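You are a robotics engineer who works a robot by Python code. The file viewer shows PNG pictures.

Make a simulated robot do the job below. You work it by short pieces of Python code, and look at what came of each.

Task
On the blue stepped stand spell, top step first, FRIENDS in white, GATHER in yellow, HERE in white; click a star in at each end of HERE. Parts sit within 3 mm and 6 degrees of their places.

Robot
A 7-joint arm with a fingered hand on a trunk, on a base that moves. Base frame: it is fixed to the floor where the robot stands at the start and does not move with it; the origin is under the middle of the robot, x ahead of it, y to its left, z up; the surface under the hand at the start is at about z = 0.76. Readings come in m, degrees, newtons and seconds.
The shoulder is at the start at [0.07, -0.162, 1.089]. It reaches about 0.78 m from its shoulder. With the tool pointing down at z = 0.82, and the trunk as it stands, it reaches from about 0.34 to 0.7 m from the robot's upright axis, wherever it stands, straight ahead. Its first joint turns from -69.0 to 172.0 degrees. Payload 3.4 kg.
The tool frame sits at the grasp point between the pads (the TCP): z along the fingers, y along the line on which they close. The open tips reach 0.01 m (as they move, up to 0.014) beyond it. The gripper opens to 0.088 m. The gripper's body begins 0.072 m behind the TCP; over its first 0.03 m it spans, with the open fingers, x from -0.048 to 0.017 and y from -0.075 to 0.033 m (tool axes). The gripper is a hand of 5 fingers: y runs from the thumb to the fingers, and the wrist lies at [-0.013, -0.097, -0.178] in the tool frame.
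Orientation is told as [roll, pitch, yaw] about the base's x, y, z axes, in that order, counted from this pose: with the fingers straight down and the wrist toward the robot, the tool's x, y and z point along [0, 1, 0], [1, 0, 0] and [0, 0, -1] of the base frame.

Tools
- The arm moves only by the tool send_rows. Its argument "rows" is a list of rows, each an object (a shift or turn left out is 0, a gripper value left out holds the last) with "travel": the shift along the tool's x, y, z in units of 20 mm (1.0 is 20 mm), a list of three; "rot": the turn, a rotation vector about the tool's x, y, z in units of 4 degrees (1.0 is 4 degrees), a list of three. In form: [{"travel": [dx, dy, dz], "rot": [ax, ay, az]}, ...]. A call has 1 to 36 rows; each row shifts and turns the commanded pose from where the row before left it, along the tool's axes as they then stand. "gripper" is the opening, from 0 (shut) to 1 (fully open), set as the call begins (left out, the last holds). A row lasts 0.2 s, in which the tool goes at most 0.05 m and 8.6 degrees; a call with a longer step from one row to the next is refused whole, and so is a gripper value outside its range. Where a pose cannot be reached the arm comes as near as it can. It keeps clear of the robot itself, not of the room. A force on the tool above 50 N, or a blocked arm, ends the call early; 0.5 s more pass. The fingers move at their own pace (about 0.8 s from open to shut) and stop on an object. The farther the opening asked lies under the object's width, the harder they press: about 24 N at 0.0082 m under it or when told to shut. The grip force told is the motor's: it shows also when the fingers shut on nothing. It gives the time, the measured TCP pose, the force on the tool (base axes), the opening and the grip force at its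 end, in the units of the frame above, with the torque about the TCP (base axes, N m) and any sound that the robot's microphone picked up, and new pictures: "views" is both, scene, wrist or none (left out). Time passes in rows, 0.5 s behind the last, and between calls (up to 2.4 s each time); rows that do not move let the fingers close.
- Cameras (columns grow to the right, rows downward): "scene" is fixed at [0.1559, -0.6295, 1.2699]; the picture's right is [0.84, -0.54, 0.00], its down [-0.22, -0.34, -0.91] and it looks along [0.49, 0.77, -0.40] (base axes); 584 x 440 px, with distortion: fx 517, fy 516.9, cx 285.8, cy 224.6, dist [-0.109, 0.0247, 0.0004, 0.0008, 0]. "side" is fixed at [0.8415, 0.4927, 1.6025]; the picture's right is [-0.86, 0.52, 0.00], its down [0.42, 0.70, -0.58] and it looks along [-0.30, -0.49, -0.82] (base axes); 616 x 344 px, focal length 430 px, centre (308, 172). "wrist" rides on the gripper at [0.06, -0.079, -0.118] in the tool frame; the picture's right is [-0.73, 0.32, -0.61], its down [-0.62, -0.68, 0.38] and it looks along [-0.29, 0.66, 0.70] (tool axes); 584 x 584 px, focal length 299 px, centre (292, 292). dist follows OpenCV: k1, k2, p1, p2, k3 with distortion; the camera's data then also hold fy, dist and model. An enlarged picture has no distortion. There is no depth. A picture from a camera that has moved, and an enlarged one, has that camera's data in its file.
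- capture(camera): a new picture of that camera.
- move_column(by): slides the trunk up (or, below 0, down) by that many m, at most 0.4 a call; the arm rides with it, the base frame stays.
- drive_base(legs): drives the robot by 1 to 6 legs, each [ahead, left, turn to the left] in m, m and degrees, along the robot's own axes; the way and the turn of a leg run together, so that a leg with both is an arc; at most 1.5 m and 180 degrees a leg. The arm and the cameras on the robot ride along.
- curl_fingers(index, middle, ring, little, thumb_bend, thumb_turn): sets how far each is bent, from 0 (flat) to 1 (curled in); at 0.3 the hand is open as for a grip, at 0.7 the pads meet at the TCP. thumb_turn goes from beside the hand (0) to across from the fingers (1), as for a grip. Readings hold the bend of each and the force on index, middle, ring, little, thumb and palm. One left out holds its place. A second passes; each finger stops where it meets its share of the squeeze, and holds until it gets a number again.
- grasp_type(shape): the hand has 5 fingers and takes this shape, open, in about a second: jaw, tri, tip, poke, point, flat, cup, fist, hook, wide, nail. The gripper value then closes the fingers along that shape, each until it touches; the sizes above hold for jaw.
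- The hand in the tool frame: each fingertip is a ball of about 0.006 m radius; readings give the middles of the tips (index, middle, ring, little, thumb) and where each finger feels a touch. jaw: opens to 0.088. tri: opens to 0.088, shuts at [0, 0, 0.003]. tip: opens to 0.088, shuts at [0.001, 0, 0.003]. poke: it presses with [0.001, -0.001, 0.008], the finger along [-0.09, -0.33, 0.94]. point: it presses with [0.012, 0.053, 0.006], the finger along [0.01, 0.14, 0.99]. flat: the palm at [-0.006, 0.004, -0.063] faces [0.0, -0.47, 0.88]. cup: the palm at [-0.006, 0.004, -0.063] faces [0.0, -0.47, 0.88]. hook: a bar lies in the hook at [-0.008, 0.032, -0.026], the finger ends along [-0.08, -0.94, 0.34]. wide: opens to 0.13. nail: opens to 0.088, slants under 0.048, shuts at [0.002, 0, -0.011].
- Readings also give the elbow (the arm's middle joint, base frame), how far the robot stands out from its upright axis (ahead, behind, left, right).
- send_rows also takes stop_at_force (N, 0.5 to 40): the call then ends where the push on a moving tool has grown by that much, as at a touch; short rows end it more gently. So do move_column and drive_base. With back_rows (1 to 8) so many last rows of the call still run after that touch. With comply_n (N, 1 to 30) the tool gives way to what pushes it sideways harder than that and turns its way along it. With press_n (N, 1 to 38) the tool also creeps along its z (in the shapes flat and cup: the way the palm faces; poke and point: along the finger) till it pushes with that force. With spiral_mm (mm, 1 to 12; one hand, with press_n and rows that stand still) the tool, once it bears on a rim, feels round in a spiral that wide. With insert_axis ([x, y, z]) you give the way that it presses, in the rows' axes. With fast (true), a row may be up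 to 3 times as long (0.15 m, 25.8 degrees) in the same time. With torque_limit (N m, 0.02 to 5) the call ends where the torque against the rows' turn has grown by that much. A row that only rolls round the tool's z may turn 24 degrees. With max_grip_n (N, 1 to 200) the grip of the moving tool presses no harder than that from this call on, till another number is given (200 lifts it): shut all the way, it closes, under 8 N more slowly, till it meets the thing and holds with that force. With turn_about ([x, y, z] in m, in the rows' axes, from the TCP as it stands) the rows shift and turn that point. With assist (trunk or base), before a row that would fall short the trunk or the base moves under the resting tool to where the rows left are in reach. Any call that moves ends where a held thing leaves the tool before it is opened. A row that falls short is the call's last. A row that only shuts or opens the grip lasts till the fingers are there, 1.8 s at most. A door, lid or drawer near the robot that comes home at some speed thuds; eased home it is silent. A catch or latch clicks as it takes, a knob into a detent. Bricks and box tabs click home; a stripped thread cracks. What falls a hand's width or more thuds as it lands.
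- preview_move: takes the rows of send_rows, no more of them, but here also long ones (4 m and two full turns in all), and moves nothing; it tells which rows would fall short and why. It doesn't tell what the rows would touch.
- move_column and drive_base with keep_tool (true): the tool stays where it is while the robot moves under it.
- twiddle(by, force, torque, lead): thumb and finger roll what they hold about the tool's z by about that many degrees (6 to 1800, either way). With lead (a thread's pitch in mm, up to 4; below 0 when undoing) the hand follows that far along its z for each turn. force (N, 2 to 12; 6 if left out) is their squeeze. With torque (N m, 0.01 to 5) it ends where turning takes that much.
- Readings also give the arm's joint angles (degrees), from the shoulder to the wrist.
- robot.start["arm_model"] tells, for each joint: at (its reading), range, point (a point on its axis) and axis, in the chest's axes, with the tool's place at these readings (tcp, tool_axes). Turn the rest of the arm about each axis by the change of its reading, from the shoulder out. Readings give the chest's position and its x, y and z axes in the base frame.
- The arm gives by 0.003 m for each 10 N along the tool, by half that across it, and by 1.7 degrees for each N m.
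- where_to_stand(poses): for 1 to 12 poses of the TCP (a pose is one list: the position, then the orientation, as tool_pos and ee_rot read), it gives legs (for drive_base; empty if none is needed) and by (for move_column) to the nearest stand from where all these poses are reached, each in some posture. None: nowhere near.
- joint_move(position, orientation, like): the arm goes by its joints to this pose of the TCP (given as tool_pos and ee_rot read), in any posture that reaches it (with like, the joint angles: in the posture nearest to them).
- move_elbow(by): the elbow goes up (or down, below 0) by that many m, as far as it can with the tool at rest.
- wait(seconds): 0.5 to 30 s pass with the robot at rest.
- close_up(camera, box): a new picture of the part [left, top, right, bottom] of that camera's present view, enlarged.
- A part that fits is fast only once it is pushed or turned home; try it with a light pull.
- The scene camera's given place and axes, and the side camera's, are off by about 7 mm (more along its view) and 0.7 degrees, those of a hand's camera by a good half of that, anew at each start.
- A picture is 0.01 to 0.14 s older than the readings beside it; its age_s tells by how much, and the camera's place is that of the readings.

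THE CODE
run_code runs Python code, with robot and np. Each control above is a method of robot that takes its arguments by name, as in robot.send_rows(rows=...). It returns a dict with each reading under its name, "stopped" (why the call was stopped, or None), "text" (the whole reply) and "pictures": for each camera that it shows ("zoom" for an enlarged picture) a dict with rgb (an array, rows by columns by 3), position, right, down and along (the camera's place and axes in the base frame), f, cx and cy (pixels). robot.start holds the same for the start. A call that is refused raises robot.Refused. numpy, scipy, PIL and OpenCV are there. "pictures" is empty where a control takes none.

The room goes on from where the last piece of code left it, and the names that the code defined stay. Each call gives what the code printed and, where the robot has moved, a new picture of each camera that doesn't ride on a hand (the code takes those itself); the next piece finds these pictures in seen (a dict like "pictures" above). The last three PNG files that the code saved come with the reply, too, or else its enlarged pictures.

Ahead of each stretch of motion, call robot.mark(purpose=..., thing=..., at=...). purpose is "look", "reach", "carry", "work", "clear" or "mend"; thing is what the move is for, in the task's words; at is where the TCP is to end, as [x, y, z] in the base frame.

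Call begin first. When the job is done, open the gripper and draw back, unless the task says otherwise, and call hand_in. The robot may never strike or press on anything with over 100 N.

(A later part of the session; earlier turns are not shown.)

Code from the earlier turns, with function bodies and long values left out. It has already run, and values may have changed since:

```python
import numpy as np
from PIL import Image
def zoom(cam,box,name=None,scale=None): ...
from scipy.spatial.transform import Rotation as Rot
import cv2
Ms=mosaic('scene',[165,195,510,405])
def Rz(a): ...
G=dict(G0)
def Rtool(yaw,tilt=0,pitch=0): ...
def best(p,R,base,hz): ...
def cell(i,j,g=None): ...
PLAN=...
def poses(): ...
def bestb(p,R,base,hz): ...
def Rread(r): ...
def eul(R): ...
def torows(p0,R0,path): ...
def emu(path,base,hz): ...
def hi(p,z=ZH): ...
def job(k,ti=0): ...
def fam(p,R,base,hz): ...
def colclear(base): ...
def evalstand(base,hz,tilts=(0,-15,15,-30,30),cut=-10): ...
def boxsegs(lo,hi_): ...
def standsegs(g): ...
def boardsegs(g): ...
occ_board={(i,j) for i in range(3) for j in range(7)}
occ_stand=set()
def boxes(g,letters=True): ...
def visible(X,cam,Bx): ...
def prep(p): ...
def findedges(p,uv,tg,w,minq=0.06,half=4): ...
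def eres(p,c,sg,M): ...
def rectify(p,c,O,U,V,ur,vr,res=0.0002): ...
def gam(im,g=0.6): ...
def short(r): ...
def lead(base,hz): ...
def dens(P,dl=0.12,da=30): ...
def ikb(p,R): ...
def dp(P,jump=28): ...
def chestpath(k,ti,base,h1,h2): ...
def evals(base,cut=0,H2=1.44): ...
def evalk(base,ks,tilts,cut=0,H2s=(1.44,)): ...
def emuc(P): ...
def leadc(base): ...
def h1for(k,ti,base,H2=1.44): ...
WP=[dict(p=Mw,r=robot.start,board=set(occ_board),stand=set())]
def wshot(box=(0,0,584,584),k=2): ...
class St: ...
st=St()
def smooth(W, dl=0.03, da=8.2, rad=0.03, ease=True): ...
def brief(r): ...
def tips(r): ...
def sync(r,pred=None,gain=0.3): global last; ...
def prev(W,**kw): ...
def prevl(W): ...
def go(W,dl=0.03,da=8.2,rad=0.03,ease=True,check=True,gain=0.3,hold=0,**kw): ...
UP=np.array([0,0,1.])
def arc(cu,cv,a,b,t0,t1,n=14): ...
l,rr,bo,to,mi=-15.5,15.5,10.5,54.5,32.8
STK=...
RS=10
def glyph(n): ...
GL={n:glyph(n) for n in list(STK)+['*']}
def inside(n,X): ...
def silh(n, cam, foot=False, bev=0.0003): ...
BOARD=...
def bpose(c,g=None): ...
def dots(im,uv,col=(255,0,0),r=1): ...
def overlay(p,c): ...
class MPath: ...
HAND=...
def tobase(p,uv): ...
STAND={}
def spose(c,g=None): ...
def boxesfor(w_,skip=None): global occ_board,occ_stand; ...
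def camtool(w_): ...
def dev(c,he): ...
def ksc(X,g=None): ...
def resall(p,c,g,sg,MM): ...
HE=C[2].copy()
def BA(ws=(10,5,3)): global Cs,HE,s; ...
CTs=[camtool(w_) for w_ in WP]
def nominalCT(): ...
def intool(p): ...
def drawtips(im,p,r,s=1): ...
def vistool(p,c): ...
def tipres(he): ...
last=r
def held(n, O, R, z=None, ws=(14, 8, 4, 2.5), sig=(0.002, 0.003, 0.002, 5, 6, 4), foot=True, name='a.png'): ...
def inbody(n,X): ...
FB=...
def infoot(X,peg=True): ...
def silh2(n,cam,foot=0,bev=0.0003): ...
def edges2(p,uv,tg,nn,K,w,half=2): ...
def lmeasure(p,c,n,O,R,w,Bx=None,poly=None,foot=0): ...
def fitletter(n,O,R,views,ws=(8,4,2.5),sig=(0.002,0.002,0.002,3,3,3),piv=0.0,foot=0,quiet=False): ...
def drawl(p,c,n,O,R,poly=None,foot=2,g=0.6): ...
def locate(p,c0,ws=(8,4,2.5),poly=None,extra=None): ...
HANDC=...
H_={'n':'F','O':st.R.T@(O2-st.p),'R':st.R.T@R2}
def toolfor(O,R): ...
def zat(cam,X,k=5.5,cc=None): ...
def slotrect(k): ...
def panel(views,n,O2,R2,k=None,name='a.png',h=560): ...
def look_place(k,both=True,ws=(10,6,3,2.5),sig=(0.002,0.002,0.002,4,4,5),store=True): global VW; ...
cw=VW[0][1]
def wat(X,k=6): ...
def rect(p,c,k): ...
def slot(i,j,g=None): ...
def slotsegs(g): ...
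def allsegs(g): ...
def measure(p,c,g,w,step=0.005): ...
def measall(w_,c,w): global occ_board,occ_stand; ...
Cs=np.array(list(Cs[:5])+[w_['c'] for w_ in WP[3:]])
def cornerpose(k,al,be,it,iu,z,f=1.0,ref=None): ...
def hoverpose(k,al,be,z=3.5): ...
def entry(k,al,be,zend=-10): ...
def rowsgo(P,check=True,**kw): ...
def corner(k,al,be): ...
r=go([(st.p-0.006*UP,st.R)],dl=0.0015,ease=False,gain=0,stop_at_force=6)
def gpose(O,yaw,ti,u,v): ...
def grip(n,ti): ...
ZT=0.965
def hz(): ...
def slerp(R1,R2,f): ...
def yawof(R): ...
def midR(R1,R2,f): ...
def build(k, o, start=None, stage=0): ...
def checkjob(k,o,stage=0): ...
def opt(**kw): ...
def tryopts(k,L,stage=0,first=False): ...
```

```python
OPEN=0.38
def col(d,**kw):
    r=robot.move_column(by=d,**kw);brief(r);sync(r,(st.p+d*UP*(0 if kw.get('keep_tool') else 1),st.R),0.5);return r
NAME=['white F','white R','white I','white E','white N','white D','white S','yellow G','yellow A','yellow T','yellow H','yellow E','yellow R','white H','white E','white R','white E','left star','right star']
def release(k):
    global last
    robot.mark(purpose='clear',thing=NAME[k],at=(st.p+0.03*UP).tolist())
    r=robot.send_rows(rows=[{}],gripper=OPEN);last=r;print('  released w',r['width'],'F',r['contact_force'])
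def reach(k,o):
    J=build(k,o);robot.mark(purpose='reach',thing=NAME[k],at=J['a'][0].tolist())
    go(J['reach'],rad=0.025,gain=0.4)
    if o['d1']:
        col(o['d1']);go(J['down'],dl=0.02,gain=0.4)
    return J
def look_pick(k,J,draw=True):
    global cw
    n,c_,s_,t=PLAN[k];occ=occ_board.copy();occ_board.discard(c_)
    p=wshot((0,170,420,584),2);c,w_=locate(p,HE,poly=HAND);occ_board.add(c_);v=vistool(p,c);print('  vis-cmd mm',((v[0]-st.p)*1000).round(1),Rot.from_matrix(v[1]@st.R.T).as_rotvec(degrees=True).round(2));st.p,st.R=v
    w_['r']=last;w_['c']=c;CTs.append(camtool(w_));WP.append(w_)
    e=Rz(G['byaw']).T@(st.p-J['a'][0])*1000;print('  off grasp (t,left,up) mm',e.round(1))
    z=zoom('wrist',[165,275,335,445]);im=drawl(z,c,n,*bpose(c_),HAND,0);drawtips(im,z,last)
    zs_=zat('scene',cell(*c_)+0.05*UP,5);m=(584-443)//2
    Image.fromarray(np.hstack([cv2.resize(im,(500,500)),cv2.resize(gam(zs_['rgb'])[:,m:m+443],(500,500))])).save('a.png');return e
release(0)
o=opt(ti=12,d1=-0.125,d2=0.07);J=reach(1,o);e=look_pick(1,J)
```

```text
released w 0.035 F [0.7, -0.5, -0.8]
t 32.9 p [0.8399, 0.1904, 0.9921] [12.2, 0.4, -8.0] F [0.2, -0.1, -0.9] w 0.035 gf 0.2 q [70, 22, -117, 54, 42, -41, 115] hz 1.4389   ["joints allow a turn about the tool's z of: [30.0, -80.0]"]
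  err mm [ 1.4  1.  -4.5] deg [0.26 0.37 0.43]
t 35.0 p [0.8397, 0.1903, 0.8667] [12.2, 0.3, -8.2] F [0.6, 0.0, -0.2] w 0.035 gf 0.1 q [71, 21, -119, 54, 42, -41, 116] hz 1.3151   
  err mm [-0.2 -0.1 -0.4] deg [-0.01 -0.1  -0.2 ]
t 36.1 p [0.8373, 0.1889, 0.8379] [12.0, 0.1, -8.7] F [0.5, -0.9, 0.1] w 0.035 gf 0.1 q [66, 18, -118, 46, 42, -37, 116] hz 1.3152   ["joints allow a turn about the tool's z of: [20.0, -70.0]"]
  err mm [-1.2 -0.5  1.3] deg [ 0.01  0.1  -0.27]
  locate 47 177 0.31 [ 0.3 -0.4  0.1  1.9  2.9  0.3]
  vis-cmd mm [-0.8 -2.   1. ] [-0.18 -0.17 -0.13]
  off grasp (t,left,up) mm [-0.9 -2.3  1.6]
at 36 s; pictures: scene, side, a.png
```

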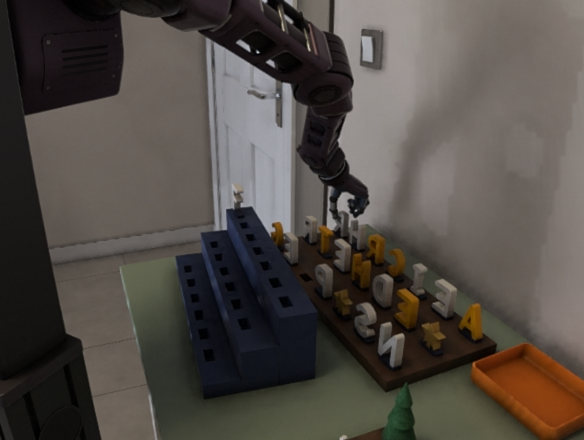

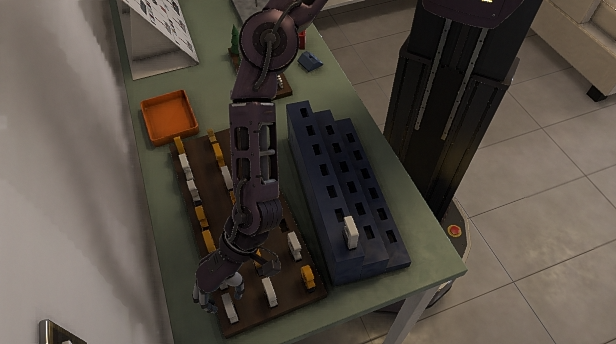

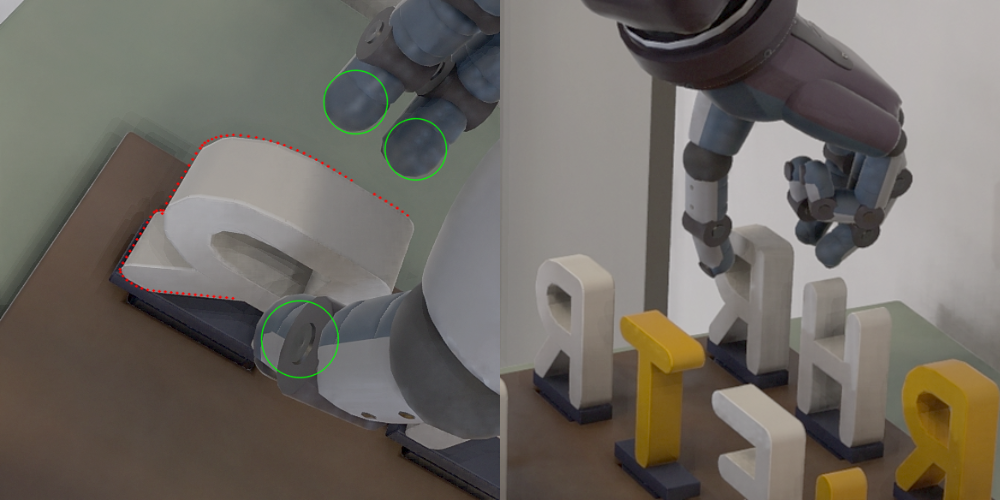

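```python
def close(k,J,fix=True,N=8):
    global last
    P=[J['a'] if fix else (st.p,st.R)]*5
    r=robot.send_rows(rows=torows(st.p,st.R,P),gripper=0,max_grip_n=N);brief(r);sync(r,P[-1],0);tips(r)
    n,c,s_,t=PLAN[k];Ob,Rb=bpose(c)
    H_.update(n=n,O=st.R.T@(Ob-st.p),R=st.R.T@Rb)
    z=zoom('wrist',[165,275,335,445]);q=intool(z)
    O2,R2=fitletter(n,H_['O'],H_['R'],[(q,None,None,HANDC)],(10,6,3,2.5),(0.0015,0.0015,0.001,1.5,2,3),0.055,1)
    H_.update(O=O2,R=R2);im=drawl(q,None,n,O2,R2,HANDC,1);drawtips(im,z,r)
    tp=(np.array(r['fingertips'])[[0,1,4]]-O2)@R2*1000;print('  tips on letter (u,v)',np.c_[-tp[:,1],tp[:,2]].round(1).tolist())
    Image.fromarray(im).save('a.png');return r
r=close(1,J)
```

```text
t 37.6 p [0.8385, 0.1894, 0.8366] [12.0, 0.1, -8.7] F [-0.1, 0.4, 0.1] w 0.0102 gf 6.4 q [65, 17, -118, 44, 42, -37, 115] hz 1.3152   ['mean force: [0.02, 0.02, 0.11]', 'touch: [[0.0071, 0.0038, 0.004], [-0.007, 0.0028, 0.0034], -, -, [-0.0011, -0.0095, 0.0034]]', "joints allow a turn about the tool's z of: [20.0, -60.0]"]
  err mm [-0.  0.  0.] deg [ 0.01  0.1  -0.27]
  tips [[7.0, 7.8, 3.6], [-7.0, 8.7, 3.5], [0.9, -16.0, 2.8]] [0.5, 0.5, 0.0, 0.1, 1.2, 0.0]
  fit R mm [0.2 0.2 0.4] deg [-0.3  0.3  1.8] [(124, 0.53)]
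  tips on letter (u,v) [[1.8, 54.7], [-11.9, 51.9], [-3.5, 54.4]]
at 38 s; pictures: scene, side, a.png
```

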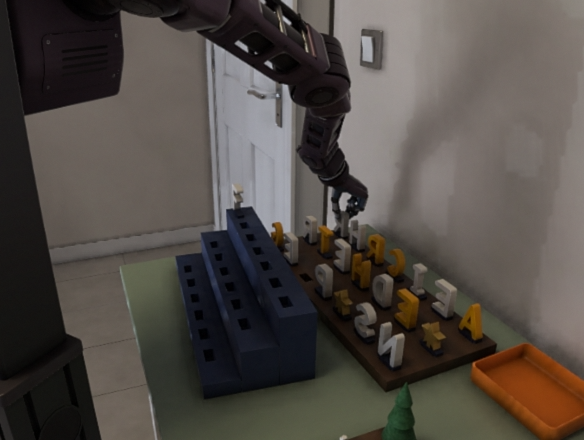

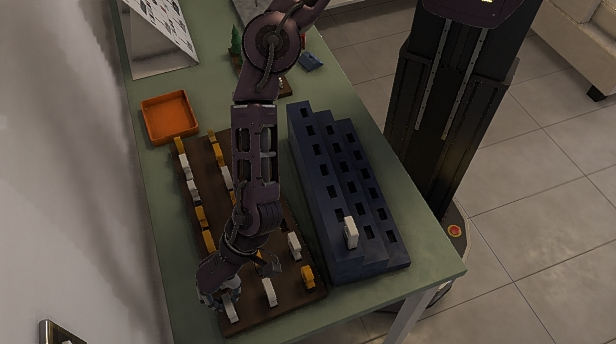

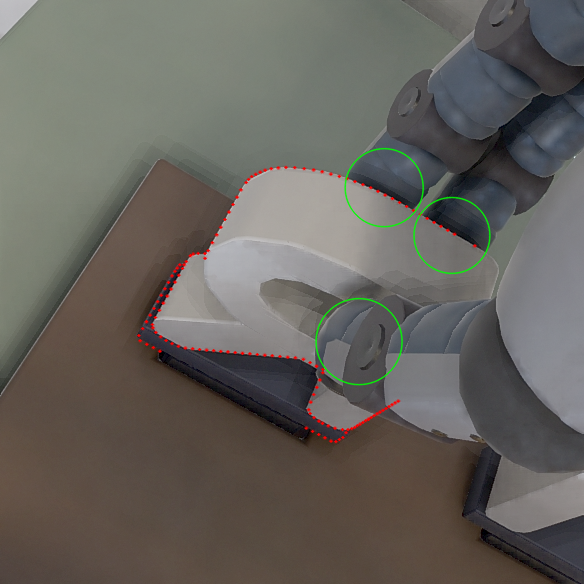

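```python
def inhand(draw=False):
    z=zoom('wrist',[165,275,335,445]);q=intool(z)
    O2,R2=fitletter(H_['n'],H_['O'],H_['R'],[(q,None,None,HANDC)],(14,8,4,2.5),(0.0015,0.0015,0.001,4,4,5),0.055,1)
    H_.update(O=O2,R=R2)
    if draw: Image.fromarray(drawl(q,None,H_['n'],O2,R2,HANDC)).save('b.png')
def carry(k,o):
    n,c,s_,t=PLAN[k];J=build(k,o,stage=1);robot.mark(purpose='carry',thing=NAME[k],at=J['e'][0].tolist())
    pre=[(st.p+d*UP,st.R) for d in (0.003,0.011,0.025)]
    if o['d2']:
        r=rowsgo(pre);tips(r);occ_board.discard(c);assert r['width']>0.005
        col(o['d2']);inhand();J=build(k,o,stage=1);W=J['carry']
        if W[0][0][2]<st.p[2]+0.005: W=W[1:]
        r=go(W,rad=0.025,hold=1,gain=0)
    else:
        P=pre+smooth([pre[-1]]+J['carry'],0.03,8.3,0.025);print('rows',len(P));r=rowsgo(P);occ_board.discard(c)
    tips(r)
    if r['stopped'] is None:
        look_place(s_,ws=(14,8,4,2.5));corner(s_,o['al'],o['be'])
carry(1,o)
```

```text
t 38.8 p [0.8415, 0.1921, 0.8607] [12.0, 0.1, -8.8] F [-0.7, 0.8, 0.4] w 0.0093 gf 8.3 q [69, 20, -117, 51, 42, -41, 115] hz 1.3151   ['touch: [[0.0074, 0.0039, 0.0025], [-0.0069, 0.0048, 0.0022], -, -, [0.0002, -0.0089, 0.003]]', "joints allow a turn about the tool's z of: [30.0, -70.0]"]
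  err mm [ 3.   2.7 -0.9] deg [ 0.01  0.1  -0.37]
  tips [[6.9, 7.3, 4.6], [-7.2, 8.0, 2.8], [-1.4, -13.8, 2.5]] [4.8, 3.4, 0.0, 0.0, 8.0, 0.0]
t 40.3 p [0.8417, 0.1933, 0.9302] [12.0, 0.1, -8.7] F [0.6, -0.2, -0.2] w 0.0084 gf 8.3 q [70, 20, -119, 52, 43, -41, 116] hz 1.3809   ['touch: [[0.0069, 0.0039, 0.0037], [-0.0074, 0.0052, 0.0035], -, -, [0.0005, -0.0096, 0.002]]']
  err mm [ 0.2  1.2 -0.5] deg [-0.   0.   0.1]
  fit R mm [-0.8  0.5  0. ] deg [-0.4 -0.8  3.4] [(129, 0.65)]
t 45.3 p [0.5651, 0.1649, 0.9521] [5.6, 6.8, 157.9] F [-1.0, 0.5, -0.1] w 0.008 gf 8.0 q [80, 24, -128, 85, -55, 44, 91] hz 1.3832   ['touch: [[0.007, 0.0032, 0.0029], [-0.0079, 0.0047, 0.0035], -, -, [-0.0002, -0.0103, 0.003]]', "joints allow a turn about the tool's z of: [30.0, -180.0]"]
  err mm [-2.8 -3.9 -0.6] deg [0.08 0.16 0.2 ]
  tips [[7.3, 6.2, 3.0], [-7.5, 9.1, 3.1], [-1.4, -13.8, 2.5]] [4.9, 2.8, 0.1, 0.0, 7.9, 0.0]
  locate 507 581 0.24 [-0.4  1.1 -0.9 -1.4 -0.2  1.2]
  vis-cmd mm [ 2.5 -1.2  0.5] [-0.03 -0.07 -0.01]
  fit R mm [ 0.1 -0.3 -0.7] deg [0.7 0.7 2.3] [(127, 0.74), (110, 0.17), (101, 0.43)]
  vs slot: peg mm [ 1.3 -3.2  7.3] deg [ 5.6 -7.3  2.2]
  corner inset t,u,z [ 2.4 -3.   5.1]
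at 45 s; pictures: scene, side, a.png
```

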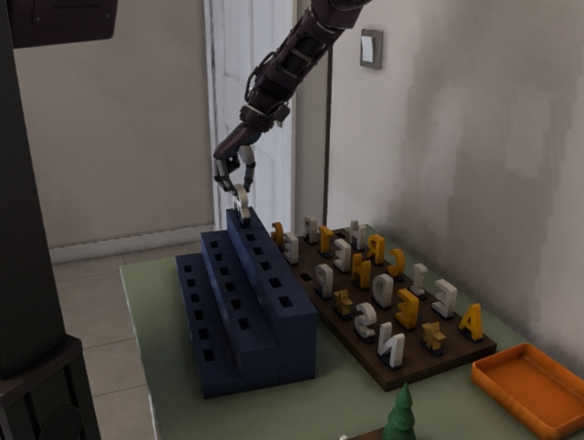

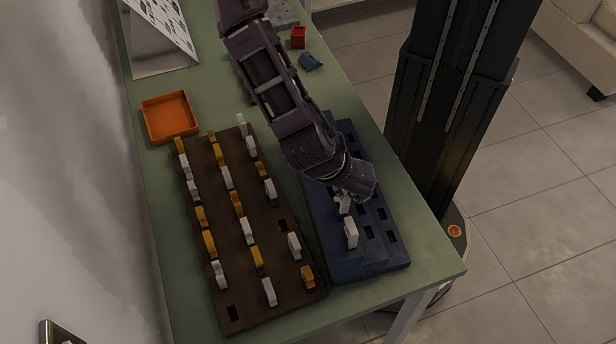

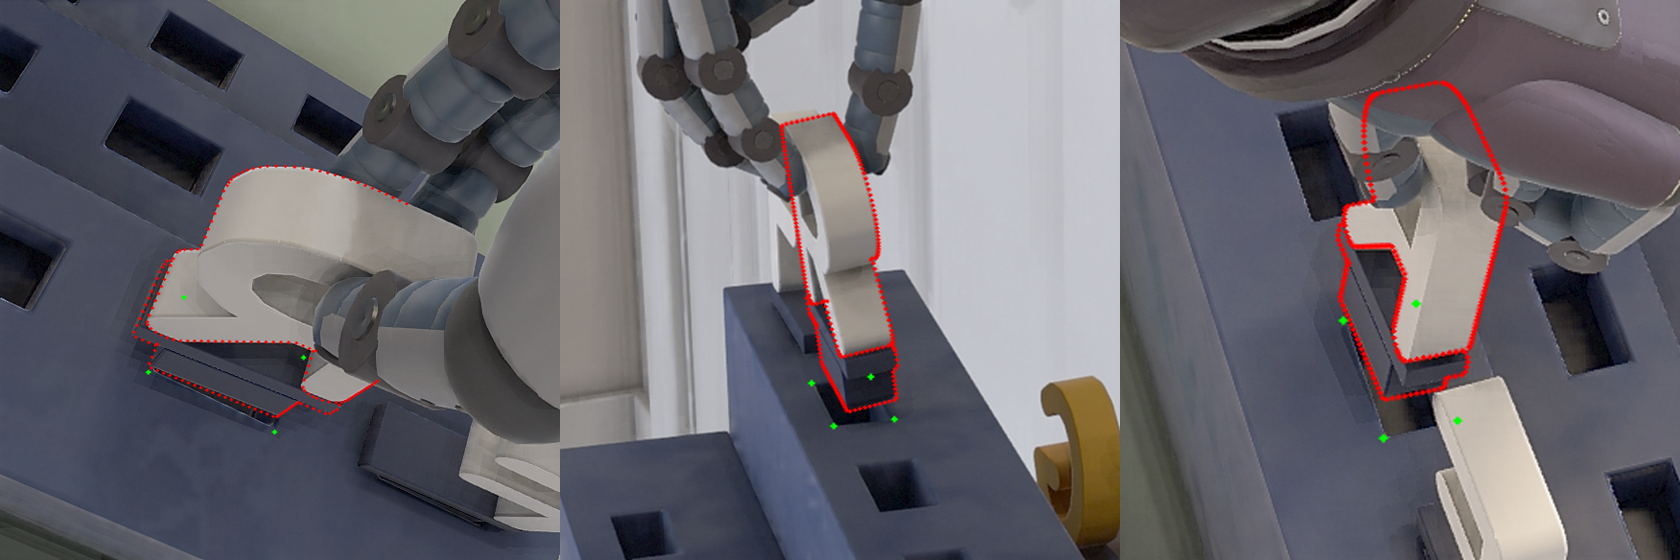

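```python
O2=st.p+st.R@H_['O'];R2=st.R@H_['R']
cw=VW[0][1];za=zoom('wrist',[195,310,305,420])
im=drawl(za,cw,'R',O2,R2,HANDC,2,0.45);Image.fromarray(im).resize((1000,1000),Image.BICUBIC).save('a.png')
def facerect(p,c,n,O,R,res=0.0001):
    sg=np.sign((p['position']-O)@R[:,0]);im=gam(rectify(p,c,O+sg*R[:,0]*0.007,-R[:,1],-R[:,2],(-0.025,0.025),(-0.064,0.002),res),0.6).copy()
    P=GL[n]['P']*[G['ku'],G['kv']]+[0,G['dv']];dots(im,np.c_[(P[:,0]+0.025)/res,(0.064-P[:,1])/res])
    dots(im,np.array([[(a+0.025)/res,(0.064-b)/res] for a in(-0.0204,0.0204) for b in(0.001,0.006)]),(0,255,0),2);return im
ims=[facerect(WP[2]['p'],Cs[4],'R',*bpose((1,0)),0.00015),facerect(Ms,Cs[0],'R',*bpose((2,2)),0.00015),facerect(Ms,Cs[0],'D',*bpose((1,4)),0.00015),facerect(Ms,Cs[0],'S',*bpose((0,5)),0.00015),facerect(WP[2]['p'],Cs[4],'G',*bpose((0,0)),0.00015)]
ims2=[facerect(Ms,Cs[0],BOARD[c][0],*bpose(c),0.00015) for c in[(2,4),(2,6),(1,6),(0,6),(0,0)]]
Image.fromarray(np.vstack([np.hstack(ims),np.hstack(ims2)])).save('b.png')
```

```text
at 45 s; pictures: a.png, b.png
```

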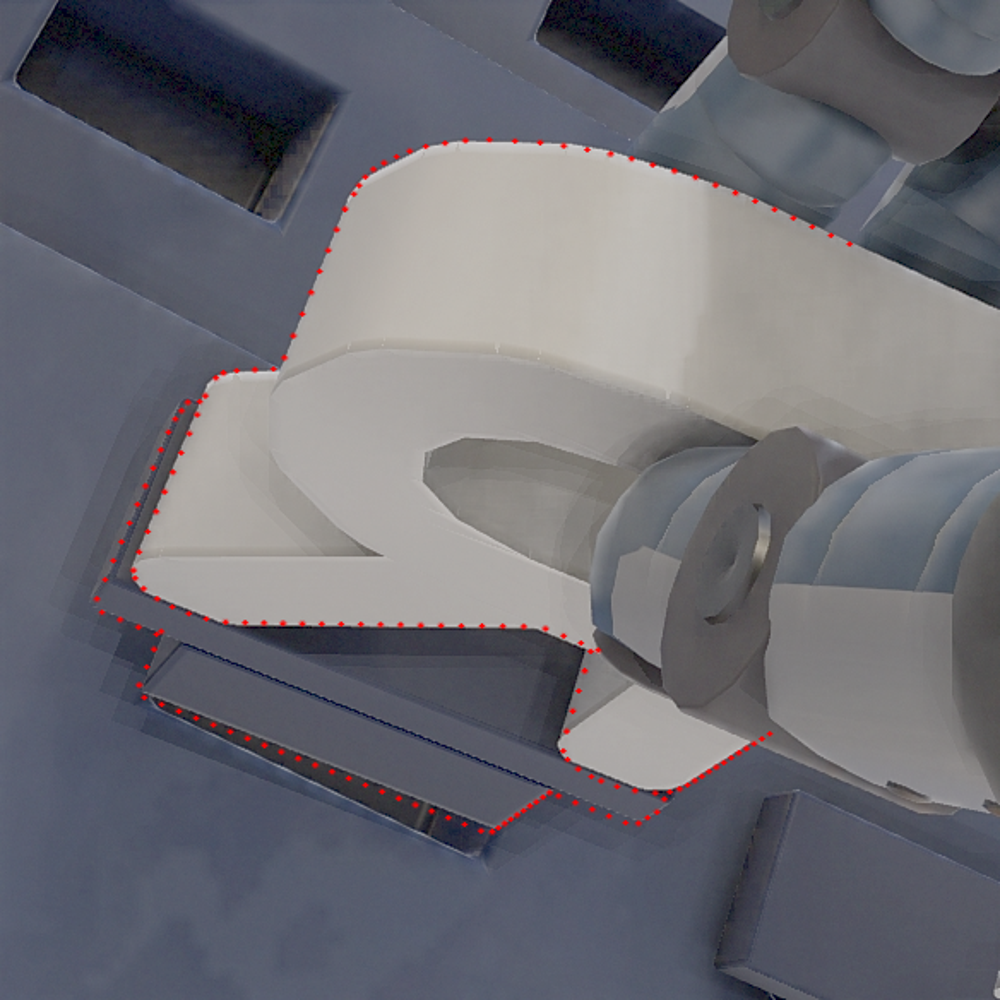

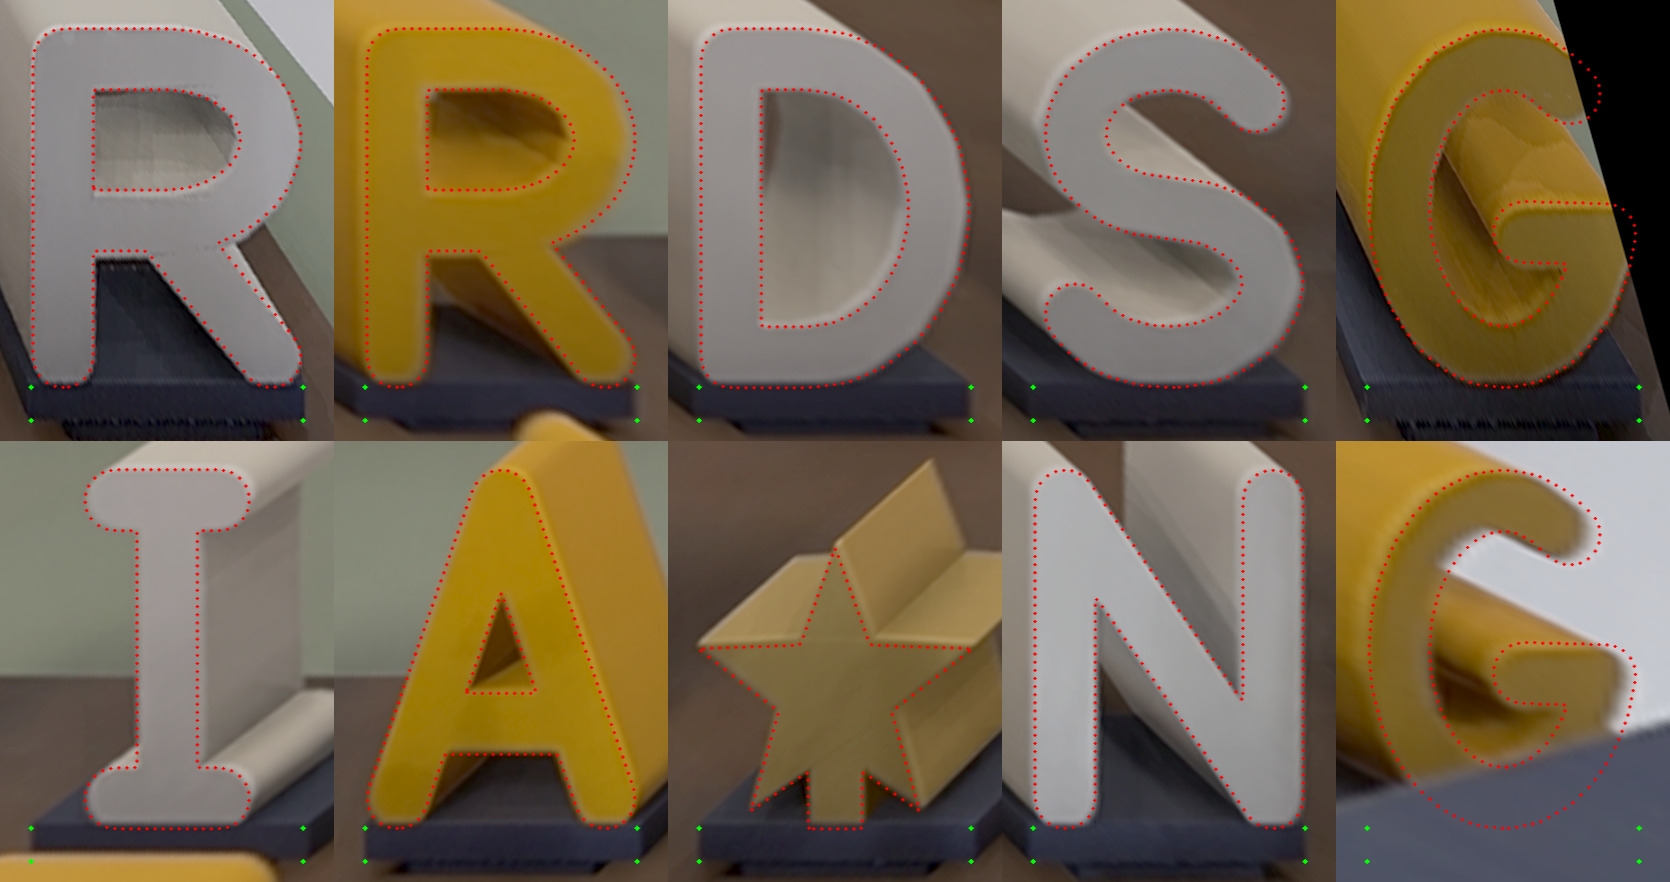

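```python
STK['R']=[[(l,bo),(l,to)]+arc(0,42.3,15.4,12.2,90,-90)+[(l,30.1)],[(-1.5,30.1),(rr,bo)]]
STK['G']=[arc(0,32.5,15.5,22,53,350,24)+[(3,28.8)]]
def glyph(n):
    m=np.zeros((70*RS,60*RS),np.uint8);f=lambda P:np.round((np.array(P)+[30,0])*RS*16).astype(np.int32)
    if n=='*':
        t=np.radians(90+36*np.arange(10));rd=np.where(np.arange(10)%2,9.2,22);cv2.fillPoly(m,[f(np.c_[rd*np.cos(t),26.2+rd*np.sin(t)])],1,8,4)
        cv2.fillPoly(m,[f([(-4.3,6),(4.3,6),(4.3,22),(-4.3,22)])],1,8,4)
    else:
        for s_ in STK[n]: cv2.polylines(m,[f(s_)],False,1,9*RS,8,4)
    m[:67]=0
    cs,_=cv2.findContours(m,cv2.RETR_LIST,cv2.CHAIN_APPROX_NONE);P=[];N=[]
    from scipy.ndimage import gaussian_filter1d
    mb=cv2.GaussianBlur(m.astype(np.float32),(0,0),4)
    for c in cs:
        c=gaussian_filter1d(c[:,0].astype(float),3,axis=0,mode='wrap');t=np.roll(c,-3,0)-np.roll(c,3,0);t/=np.linalg.norm(t,axis=1)[:,None];nn=np.c_[t[:,1],-t[:,0]]
        q=np.round(c+3*nn).astype(int);q2=np.round(c-3*nn).astype(int)
        if mb[q[:,1],q[:,0]].mean()>mb[q2[:,1],q2[:,0]].mean(): nn=-nn
        P.append(c[::12]/RS-[30,0]);N.append(nn[::12])
    return dict(mask=m,P=np.concatenate(P)/1000,N=np.concatenate(N),er=cv2.erode(m,cv2.getStructuringElement(cv2.MORPH_ELLIPSE,(11,11))))
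GL={n:glyph(n) for n in list(STK)+['*']}
FB[0]=(np.array([-0.0066,-0.0202,0.0012]),np.array([0.0066,0.0202,0.0066]));FB[1]=(np.array([-0.0064,-0.0138,-0.0113]),np.array([0.0064,0.0138,0.0012]))
O2,R2=fitletter('R',O2,R2,VW,(3,2.5),(0.002,0.002,0.002,4,4,5),0.055,1);H_.update(O=st.R.T@(O2-st.p),R=st.R.T@R2);corner((0,1),5,-8)
def trim(k,o,z=3.2):
    s_=PLAN[k][2];r=go([hoverpose(s_,o['al'],o['be'],z)],dl=0.004,da=3,ease=False,gain=0,hold=1)
    look_place(s_,ws=(6,3,2.5),store=False);corner(s_,o['al'],o['be'])
trim(1,o)
```

```text
fit R mm [-0.  -0.1 -0.1] deg [ 0.  -0.   0.1] [(131, 0.5), (109, 0.15), (109, 0.32)]
  corner inset t,u,z [ 2.4 -3.   5. ]
t 46.2 p [0.5664, 0.1725, 0.9512] [5.8, 7.5, 155.6] F [1.0, 0.2, -0.3] w 0.006 gf 8.1 q [80, 23, -128, 84, -55, 43, 94] hz 1.3832   ['touch: [[0.0068, 0.0024, 0.0039], [-0.0082, 0.0055, 0.0029], -, -, [0.0, -0.0101, 0.0027]]', "joints allow a turn about the tool's z of: [30.0, -250.0]"]
  err mm [-1.7  3.3  0.5] deg [ 0.15 -0.1   0.33]
  locate 501 574 0.22 [-0.5  1.7 -1.5 -3.  -1.1 -0.6]
  vis-cmd mm [ 0.1  0.9 -0. ] [0.15 0.01 0.29]
  fit R mm [-0.3 -0.2 -0.4] deg [ 0.7  0.  -2.4] [(123, 0.44), (96, 0.16), (94, 0.45)]
  vs slot: peg mm [0.5 2.8 5. ] deg [ 6.  -7.8 -2.4]
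  corner inset t,u,z [0.4 3.6 2.5]
at 46 s; pictures: scene, side, a.png
```

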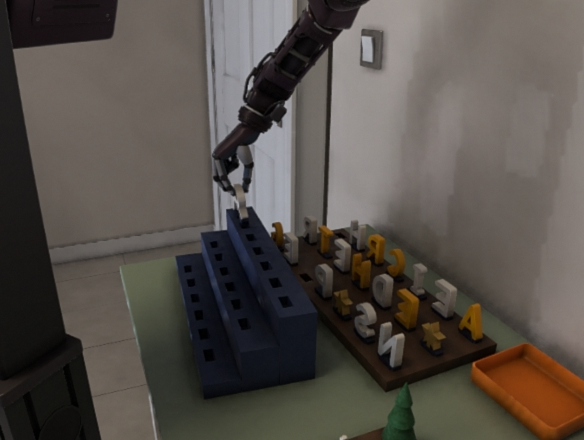

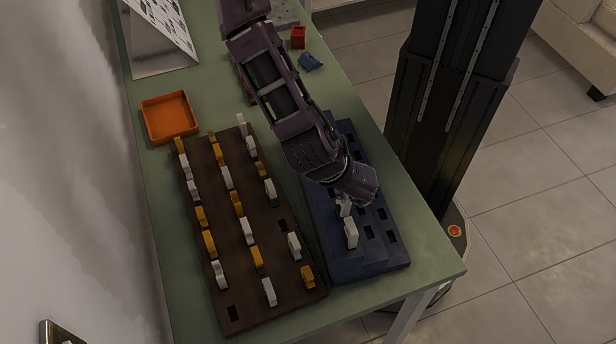

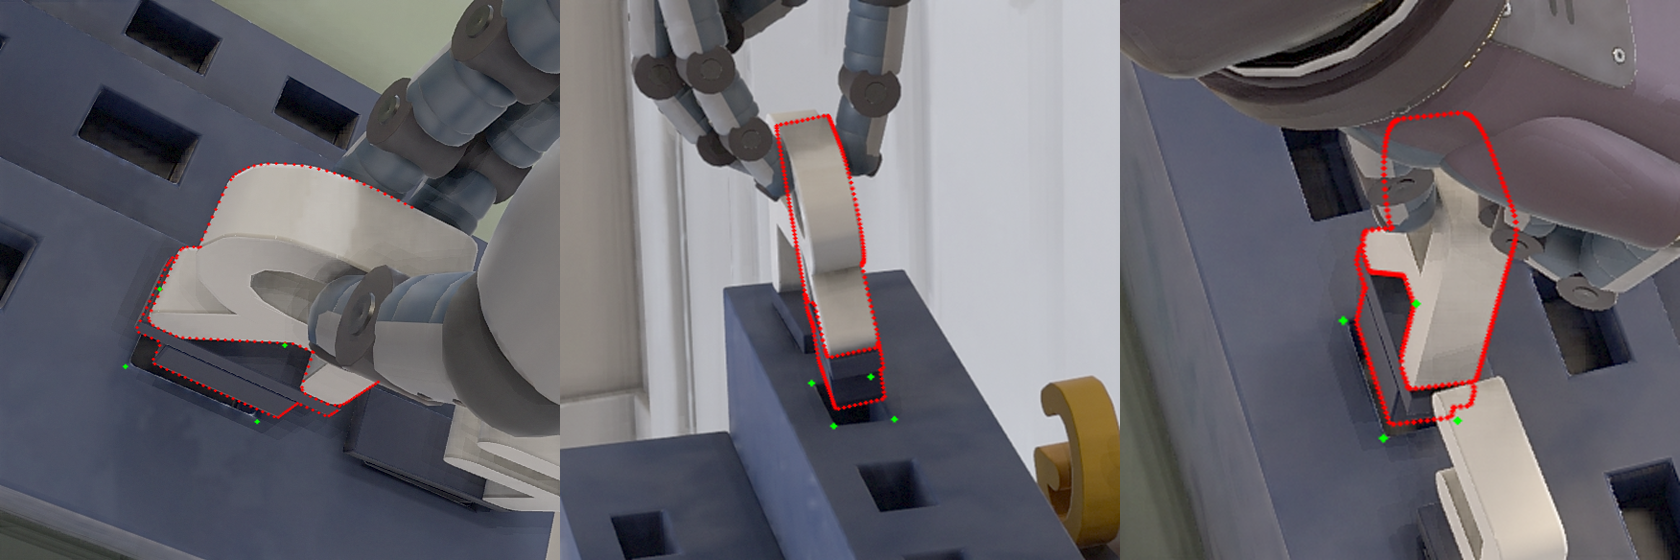

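```python
def entry(k,al,be,zend=-14):
    W=[(1.4,1.6,2.2,1),(1.4,1.6,1.0,1),(1.4,1.6,-0.6,1),(1.3,1.5,-1.2,1),(0.2,0.2,-1.3,1),(-0.7,-0.8,-1.6,1),(-0.7,-0.8,-2.8,0.85),(-0.4,-0.4,-4.3,0.55),(0.1,0.1,-6,0.25),(0.4,0.4,-8.5,0),(0.4,0.4,-11.5,0),(0.4,0.4,zend,0)]
    return [toolfor(*cornerpose(k,al,be,*w)) for w in W]
def insert(k,o):
    s_=PLAN[k][2];robot.mark(purpose='work',thing=NAME[k],at=toolfor(*spose(s_))[0].tolist())
    P=entry(s_,o['al'],o['be']);P=smooth([(st.p,st.R),P[0]],0.003,2.5,0,False)+P[1:]
    r=rowsgo(P,stop_at_force=4.5);tips(r)
    O2,R2=look_place(s_,ws=(10,6,3,2.5),store=False);O,R=spose(s_);d=R.T@(O2-O)*1000
    ok=d[2]<0.3 and abs(d[:2]).max()<1.5;print('  seated' if ok else '  NOT SEATED',d.round(1))
    if ok: occ_stand.add(s_);STAND[s_]=PLAN[k][0]
    return ok
ok=insert(1,o)
```

```text
t 48.9 p [0.5776, 0.1738, 0.9336] [12.4, 0.6, 158.5] F [-1.0, -1.2, 0.5] w 0.0058 gf 8.1 q [72, 18, -121, 64, -45, 61, 80] hz 1.3832   ['touch: [[0.0073, 0.0035, 0.0035], [-0.0081, 0.0052, 0.0026], -, -, [-0.0006, -0.0105, 0.0027]]', "joints allow a turn about the tool's z of: [50.0, -30.0]"]
  err mm [-0.4  2.2  1.3] deg [ 0.2  -0.37  0.06]
  tips [[6.3, 6.9, 4.3], [-7.5, 9.1, 3.1], [-1.2, -14.2, 2.6]] [5.5, 3.0, 0.0, 0.0, 7.8, 0.0]
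  locate 448 518 0.32 [ 0.6  1.4 -1.7 -4.4 -1.7 -0.2]
  vis-cmd mm [2.  0.2 1.5] [-0.   -0.33 -0.02]
  fit R mm [0.1 0.  0.1] deg [-0.4  1.9 -0.2] [(118, 0.5), (131, 0.25), (34, 0.53)]
  vs slot: peg mm [  0.1   0.4 -12.4] deg [-0.3  1.6 -0.2]
  seated [ 0.4  0.5 -0.4]
at 49 s; pictures: scene, side, a.png
```

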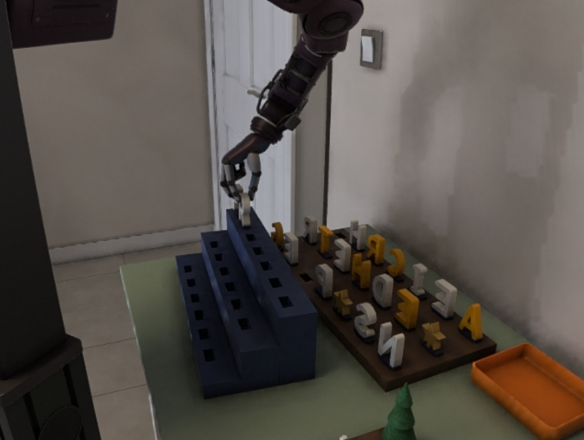

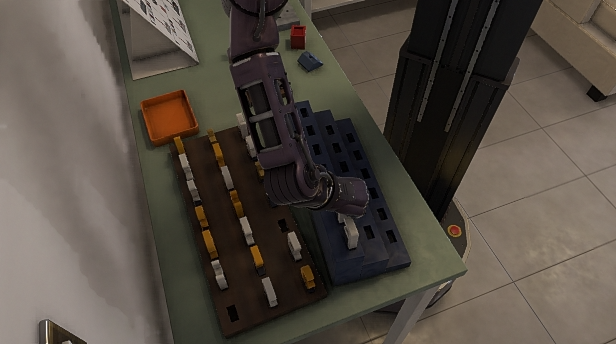

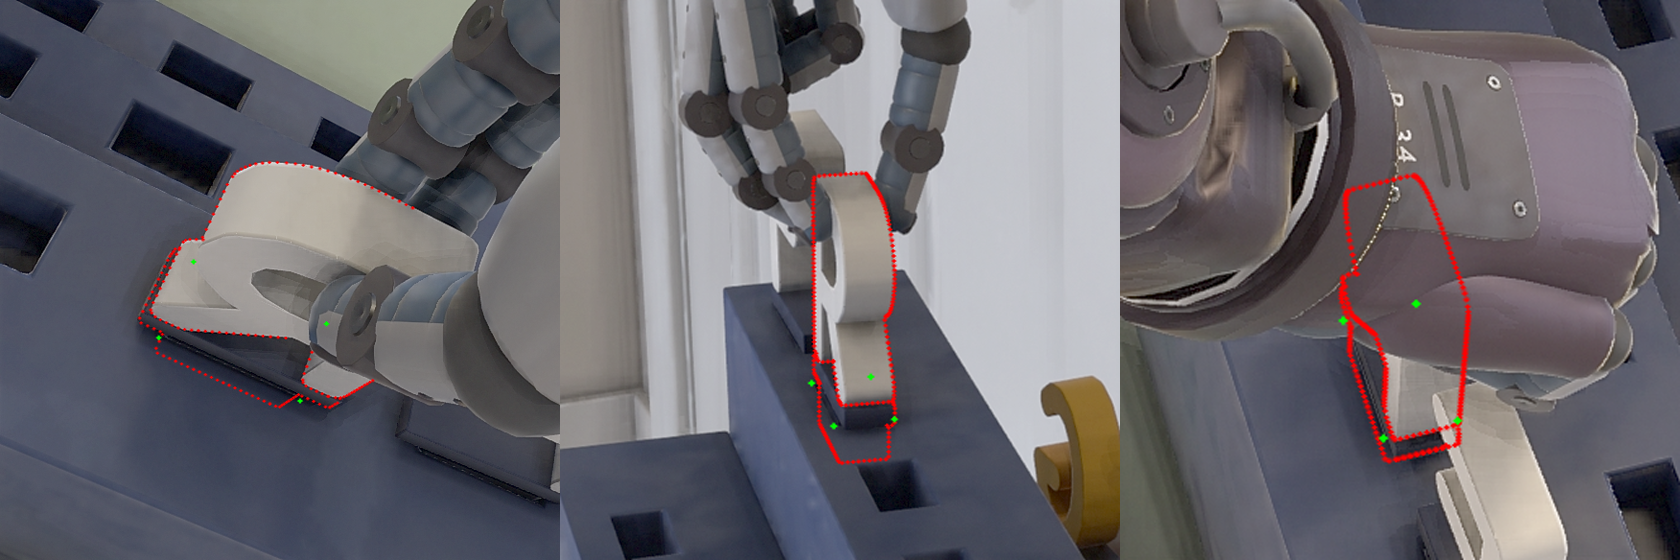

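```python
print(hz())
tryopts(2,[dict(ti=ti,d1=0,d2=d2,be=8,al=al) for ti in(28,20) for d2 in (0,0.055) for al in(5,)]+[dict(ti=28,d1=0,d2=0.055,be=8,fr=f) for f in(0.3,0.8)])
Image.new('RGB',(8,8)).save('a.png')
```

```text
1.384
{'ti': 28, 'd1': 0, 'd2': 0, 'be': 8, 'al': 5} OK
{'ti': 28, 'd1': 0, 'd2': 0.055, 'be': 8, 'al': 5} OK
{'ti': 20, 'd1': 0, 'd2': 0, 'be': 8, 'al': 5} row 9, 10, 11, 12 (row 9: joint 6, 7 at its end ; short by 0.015 m and 0.0 degrees; anothe
{'ti': 20, 'd1': 0, 'd2': 0.055, 'be': 8, 'al': 5} OK
{'ti': 28, 'd1': 0, 'd2': 0.055, 'be': 8, 'fr': 0.3} OK
{'ti': 28, 'd1': 0, 'd2': 0.055, 'be': 8, 'fr': 0.8} OK
at 49 s; pictures: scene, side, a.png
```

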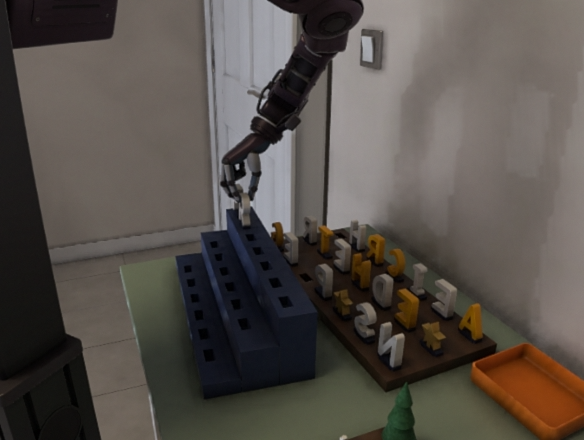

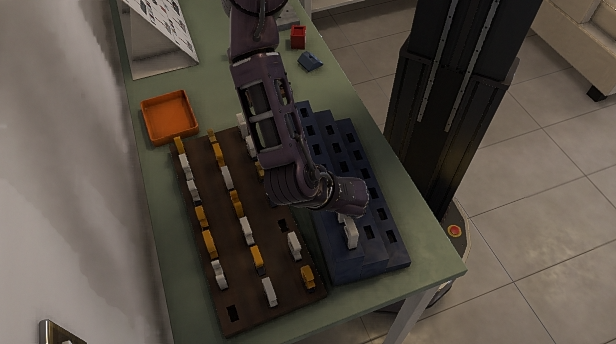

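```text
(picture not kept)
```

```python
def fetch(k,o):
    global J
    J=reach(k,o);e=look_pick(k,J);im0=Image.open('a.png').copy()
    if abs(e).max()<4.5:
        close(k,J,fix=abs(e).max()>0.8);im=Image.new('RGB',(1500,500));im.paste(im0,(0,0));im.paste(Image.open('a.png').resize((500,500)),(1000,0));im.save('a.png')
release(1)
o=opt(ti=20,d2=0.055,be=8);fetch(2,o)
```

```text
released w 0.0324 F [-0.1, 0.3, -0.1]
t 56.7 p [0.796, -0.0777, 0.8349] [20.0, 0.3, -8.6] F [0.0, -0.6, 0.7] w 0.0324 gf 0.0 q [36, 53, -93, 61, -18, -18, 152] hz 1.3832   ["joints allow a turn about the tool's z of: [90.0, -10.0]"]
  err mm [-2.6  2.4 -0.9] deg [ 0.04  0.3  -0.17]
  locate 18 260 0.23 [-1.  -0.6 -0.7 -1.8 -1.2 -1.4]
  vis-cmd mm [-2.5  0.2  0.3] [ 0.05  0.22 -0.05]
  off grasp (t,left,up) mm [-3.7  0.6 -0.1]
t 58.3 p [0.7986, -0.0811, 0.8357] [19.8, -0.1, -8.5] F [0.5, -0.8, 0.3] w 0.0052 gf 7.9 q [36, 53, -92, 60, -18, -18, 152] hz 1.3832   ['mean force: [-0.23, 0.18, 0.22]', 'touch: [[0.0083, 0.005, 0.0041], [-0.0072, 0.0067, 0.0027], -, -, [-0.0004, -0.0077, 0.0028]]', "joints allow a turn about the tool's z of: [90.0, -10.0]"]
  err mm [ 0.  -1.  -0.1] deg [-0.21 -0.07 -0.07]
  tips [[8.0, 7.9, 3.6], [-7.8, 9.7, 2.4], [0.1, -12.2, 3.0]] [5.3, 3.4, 0.0, 0.0, 9.1, 0.1]
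  fit I mm [ 1.5 -0.1  1.3] deg [0.1 2.  4.5] [(96, 0.35)]
  tips on letter (u,v) [[-9.2, 54.8], [6.2, 50.6], [-3.2, 52.0]]
at 58 s; pictures: scene, side, a.png
```

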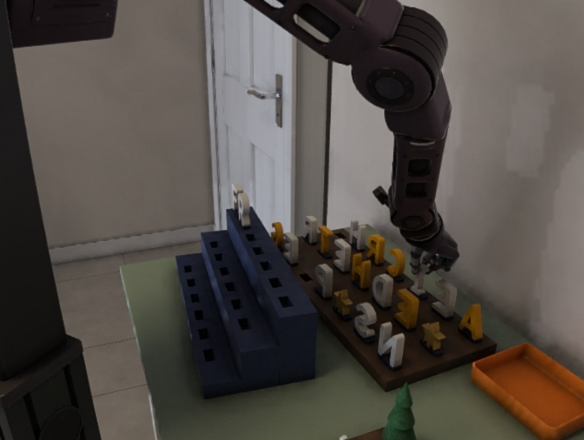

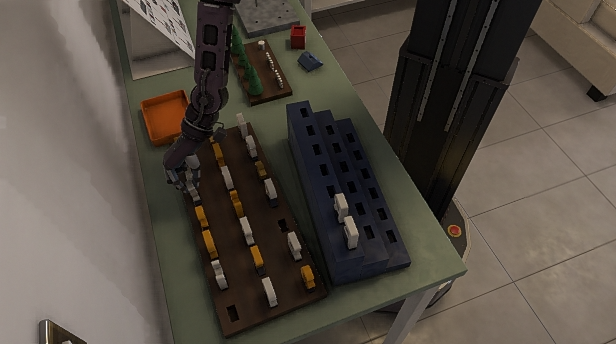

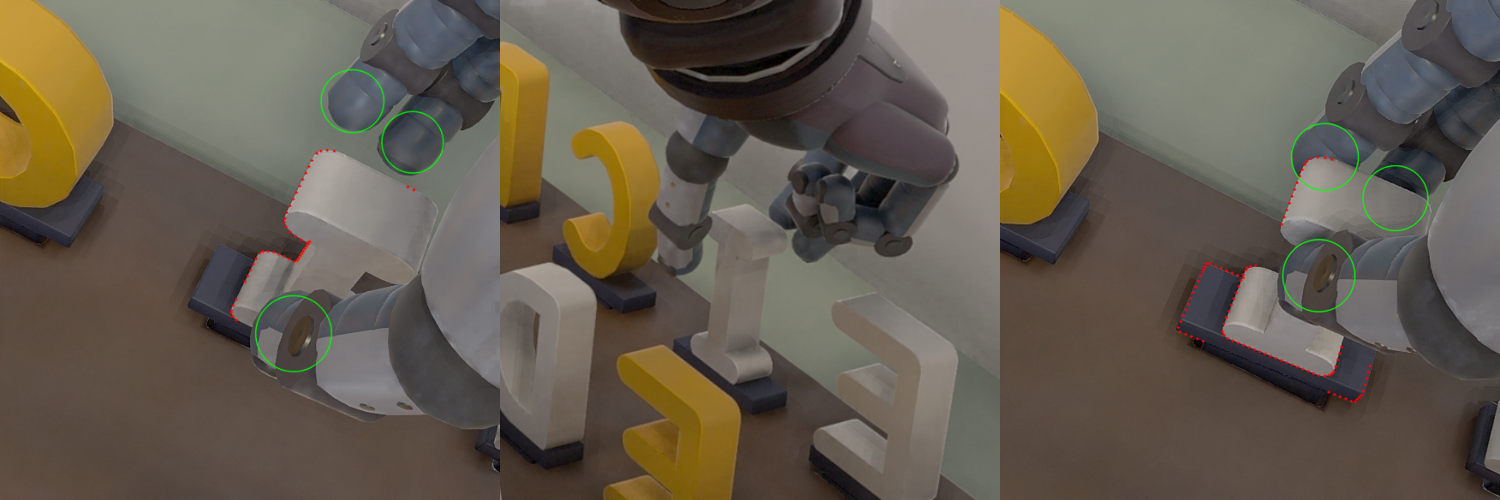

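```python
def carry(k,o):
    n,c,s_,t=PLAN[k];J=build(k,o,stage=1);robot.mark(purpose='carry',thing=NAME[k],at=J['e'][0].tolist())
    pre=[(st.p+d*UP,st.R) for d in (0.003,0.011,0.025)]
    if o['d2']:
        r=rowsgo(pre);tips(r);occ_board.discard(c);assert r['gripper_force']>4 and r['finger forces'][4]>3
        col(o['d2']);inhand(True);J=build(k,o,stage=1);W=J['carry']
        if W[0][0][2]<st.p[2]+0.005: W=W[1:]
        r=go(W,rad=0.025,hold=1,gain=0)
    else:
        P=pre+smooth([pre[-1]]+J['carry'],0.03,8.3,0.025);print('rows',len(P));r=rowsgo(P);occ_board.discard(c)
    tips(r)
    if r['stopped'] is None:
        look_place(s_,ws=(14,8,4,2.5));corner(s_,o['al'],o['be'])
carry(2,o)
```

```text
t 59.4 p [0.7989, -0.0817, 0.8596] [19.8, -0.1, -8.5] F [0.0, 0.4, 0.3] w 0.0058 gf 7.9 q [40, 57, -95, 68, -12, -21, 147] hz 1.3831   ['touch: [[0.0083, 0.0049, 0.004], [-0.007, 0.0058, 0.0026], -, -, [0.0001, -0.0091, 0.0036]]', "joints allow a turn about the tool's z of: [100.0, -10.0]"]
  err mm [ 0.3 -1.6 -1.2] deg [-0.21 -0.07 -0.07]
  tips [[9.2, 7.8, 3.6], [-6.1, 9.3, 2.6], [0.1, -12.2, 3.0]] [5.1, 3.8, 0.0, 0.0, 9.1, 0.0]
t 60.7 p [0.7989, -0.0815, 0.9155] [19.8, -0.1, -8.5] F [1.0, 0.6, -0.3] w 0.0056 gf 8.0 q [39, 58, -94, 69, -11, -21, 145] hz 1.4375   ['touch: [[0.0079, 0.0035, 0.0033], [-0.0071, 0.0053, 0.0027], -, -, [0.0, -0.0092, 0.0026]]']
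  err mm [ 0.3 -1.4 -0.3] deg [-0.21 -0.07 -0.07]
  fit I mm [-0.3  0.3  0.5] deg [-1.6 -1.3  1.6] [(94, 0.63)]
t 63.7 p [0.5722, 0.1034, 0.949] [25.7, 7.9, -22.0] F [0.2, 1.0, -0.4] w 0.0038 gf 8.1 q [26, 41, -87, 111, -8, -80, 149] hz 1.4392   ['touch: [[0.0069, 0.0045, 0.0034], [-0.0067, 0.0047, 0.0031], -, -, [0.0012, -0.0089, 0.0029]]', "joints allow a turn about the tool's z of: [0.0, -180.0]"]
  err mm [ 1.3 -1.9 -1.1] deg [ 0.15 -0.1  -0.1 ]
  tips [[8.1, 7.7, 5.9], [-6.1, 9.3, 2.6], [0.1, -12.2, 3.0]] [5.5, 3.5, 0.1, 0.0, 9.0, 0.1]
  locate 404 907 0.15 [ 1.1 -1.1 -0.5 -0.8 -1.   1. ]
  vis-cmd mm [ 0.8 -2.  -1. ] [ 0.19 -0.07 -0.17]
  fit I mm [ 1.4  0.4 -2.1] deg [-1.2  0.5 -2.2] [(87, 0.83), (117, 0.23), (128, 0.19)]
  vs slot: peg mm [ 0.9 -1.2  5. ] deg [ 3.8  8.6 -1.9]
  corner inset t,u,z [ 0.1 -1.   3.1]
at 64 s; pictures: scene, side, b.png, a.png
```

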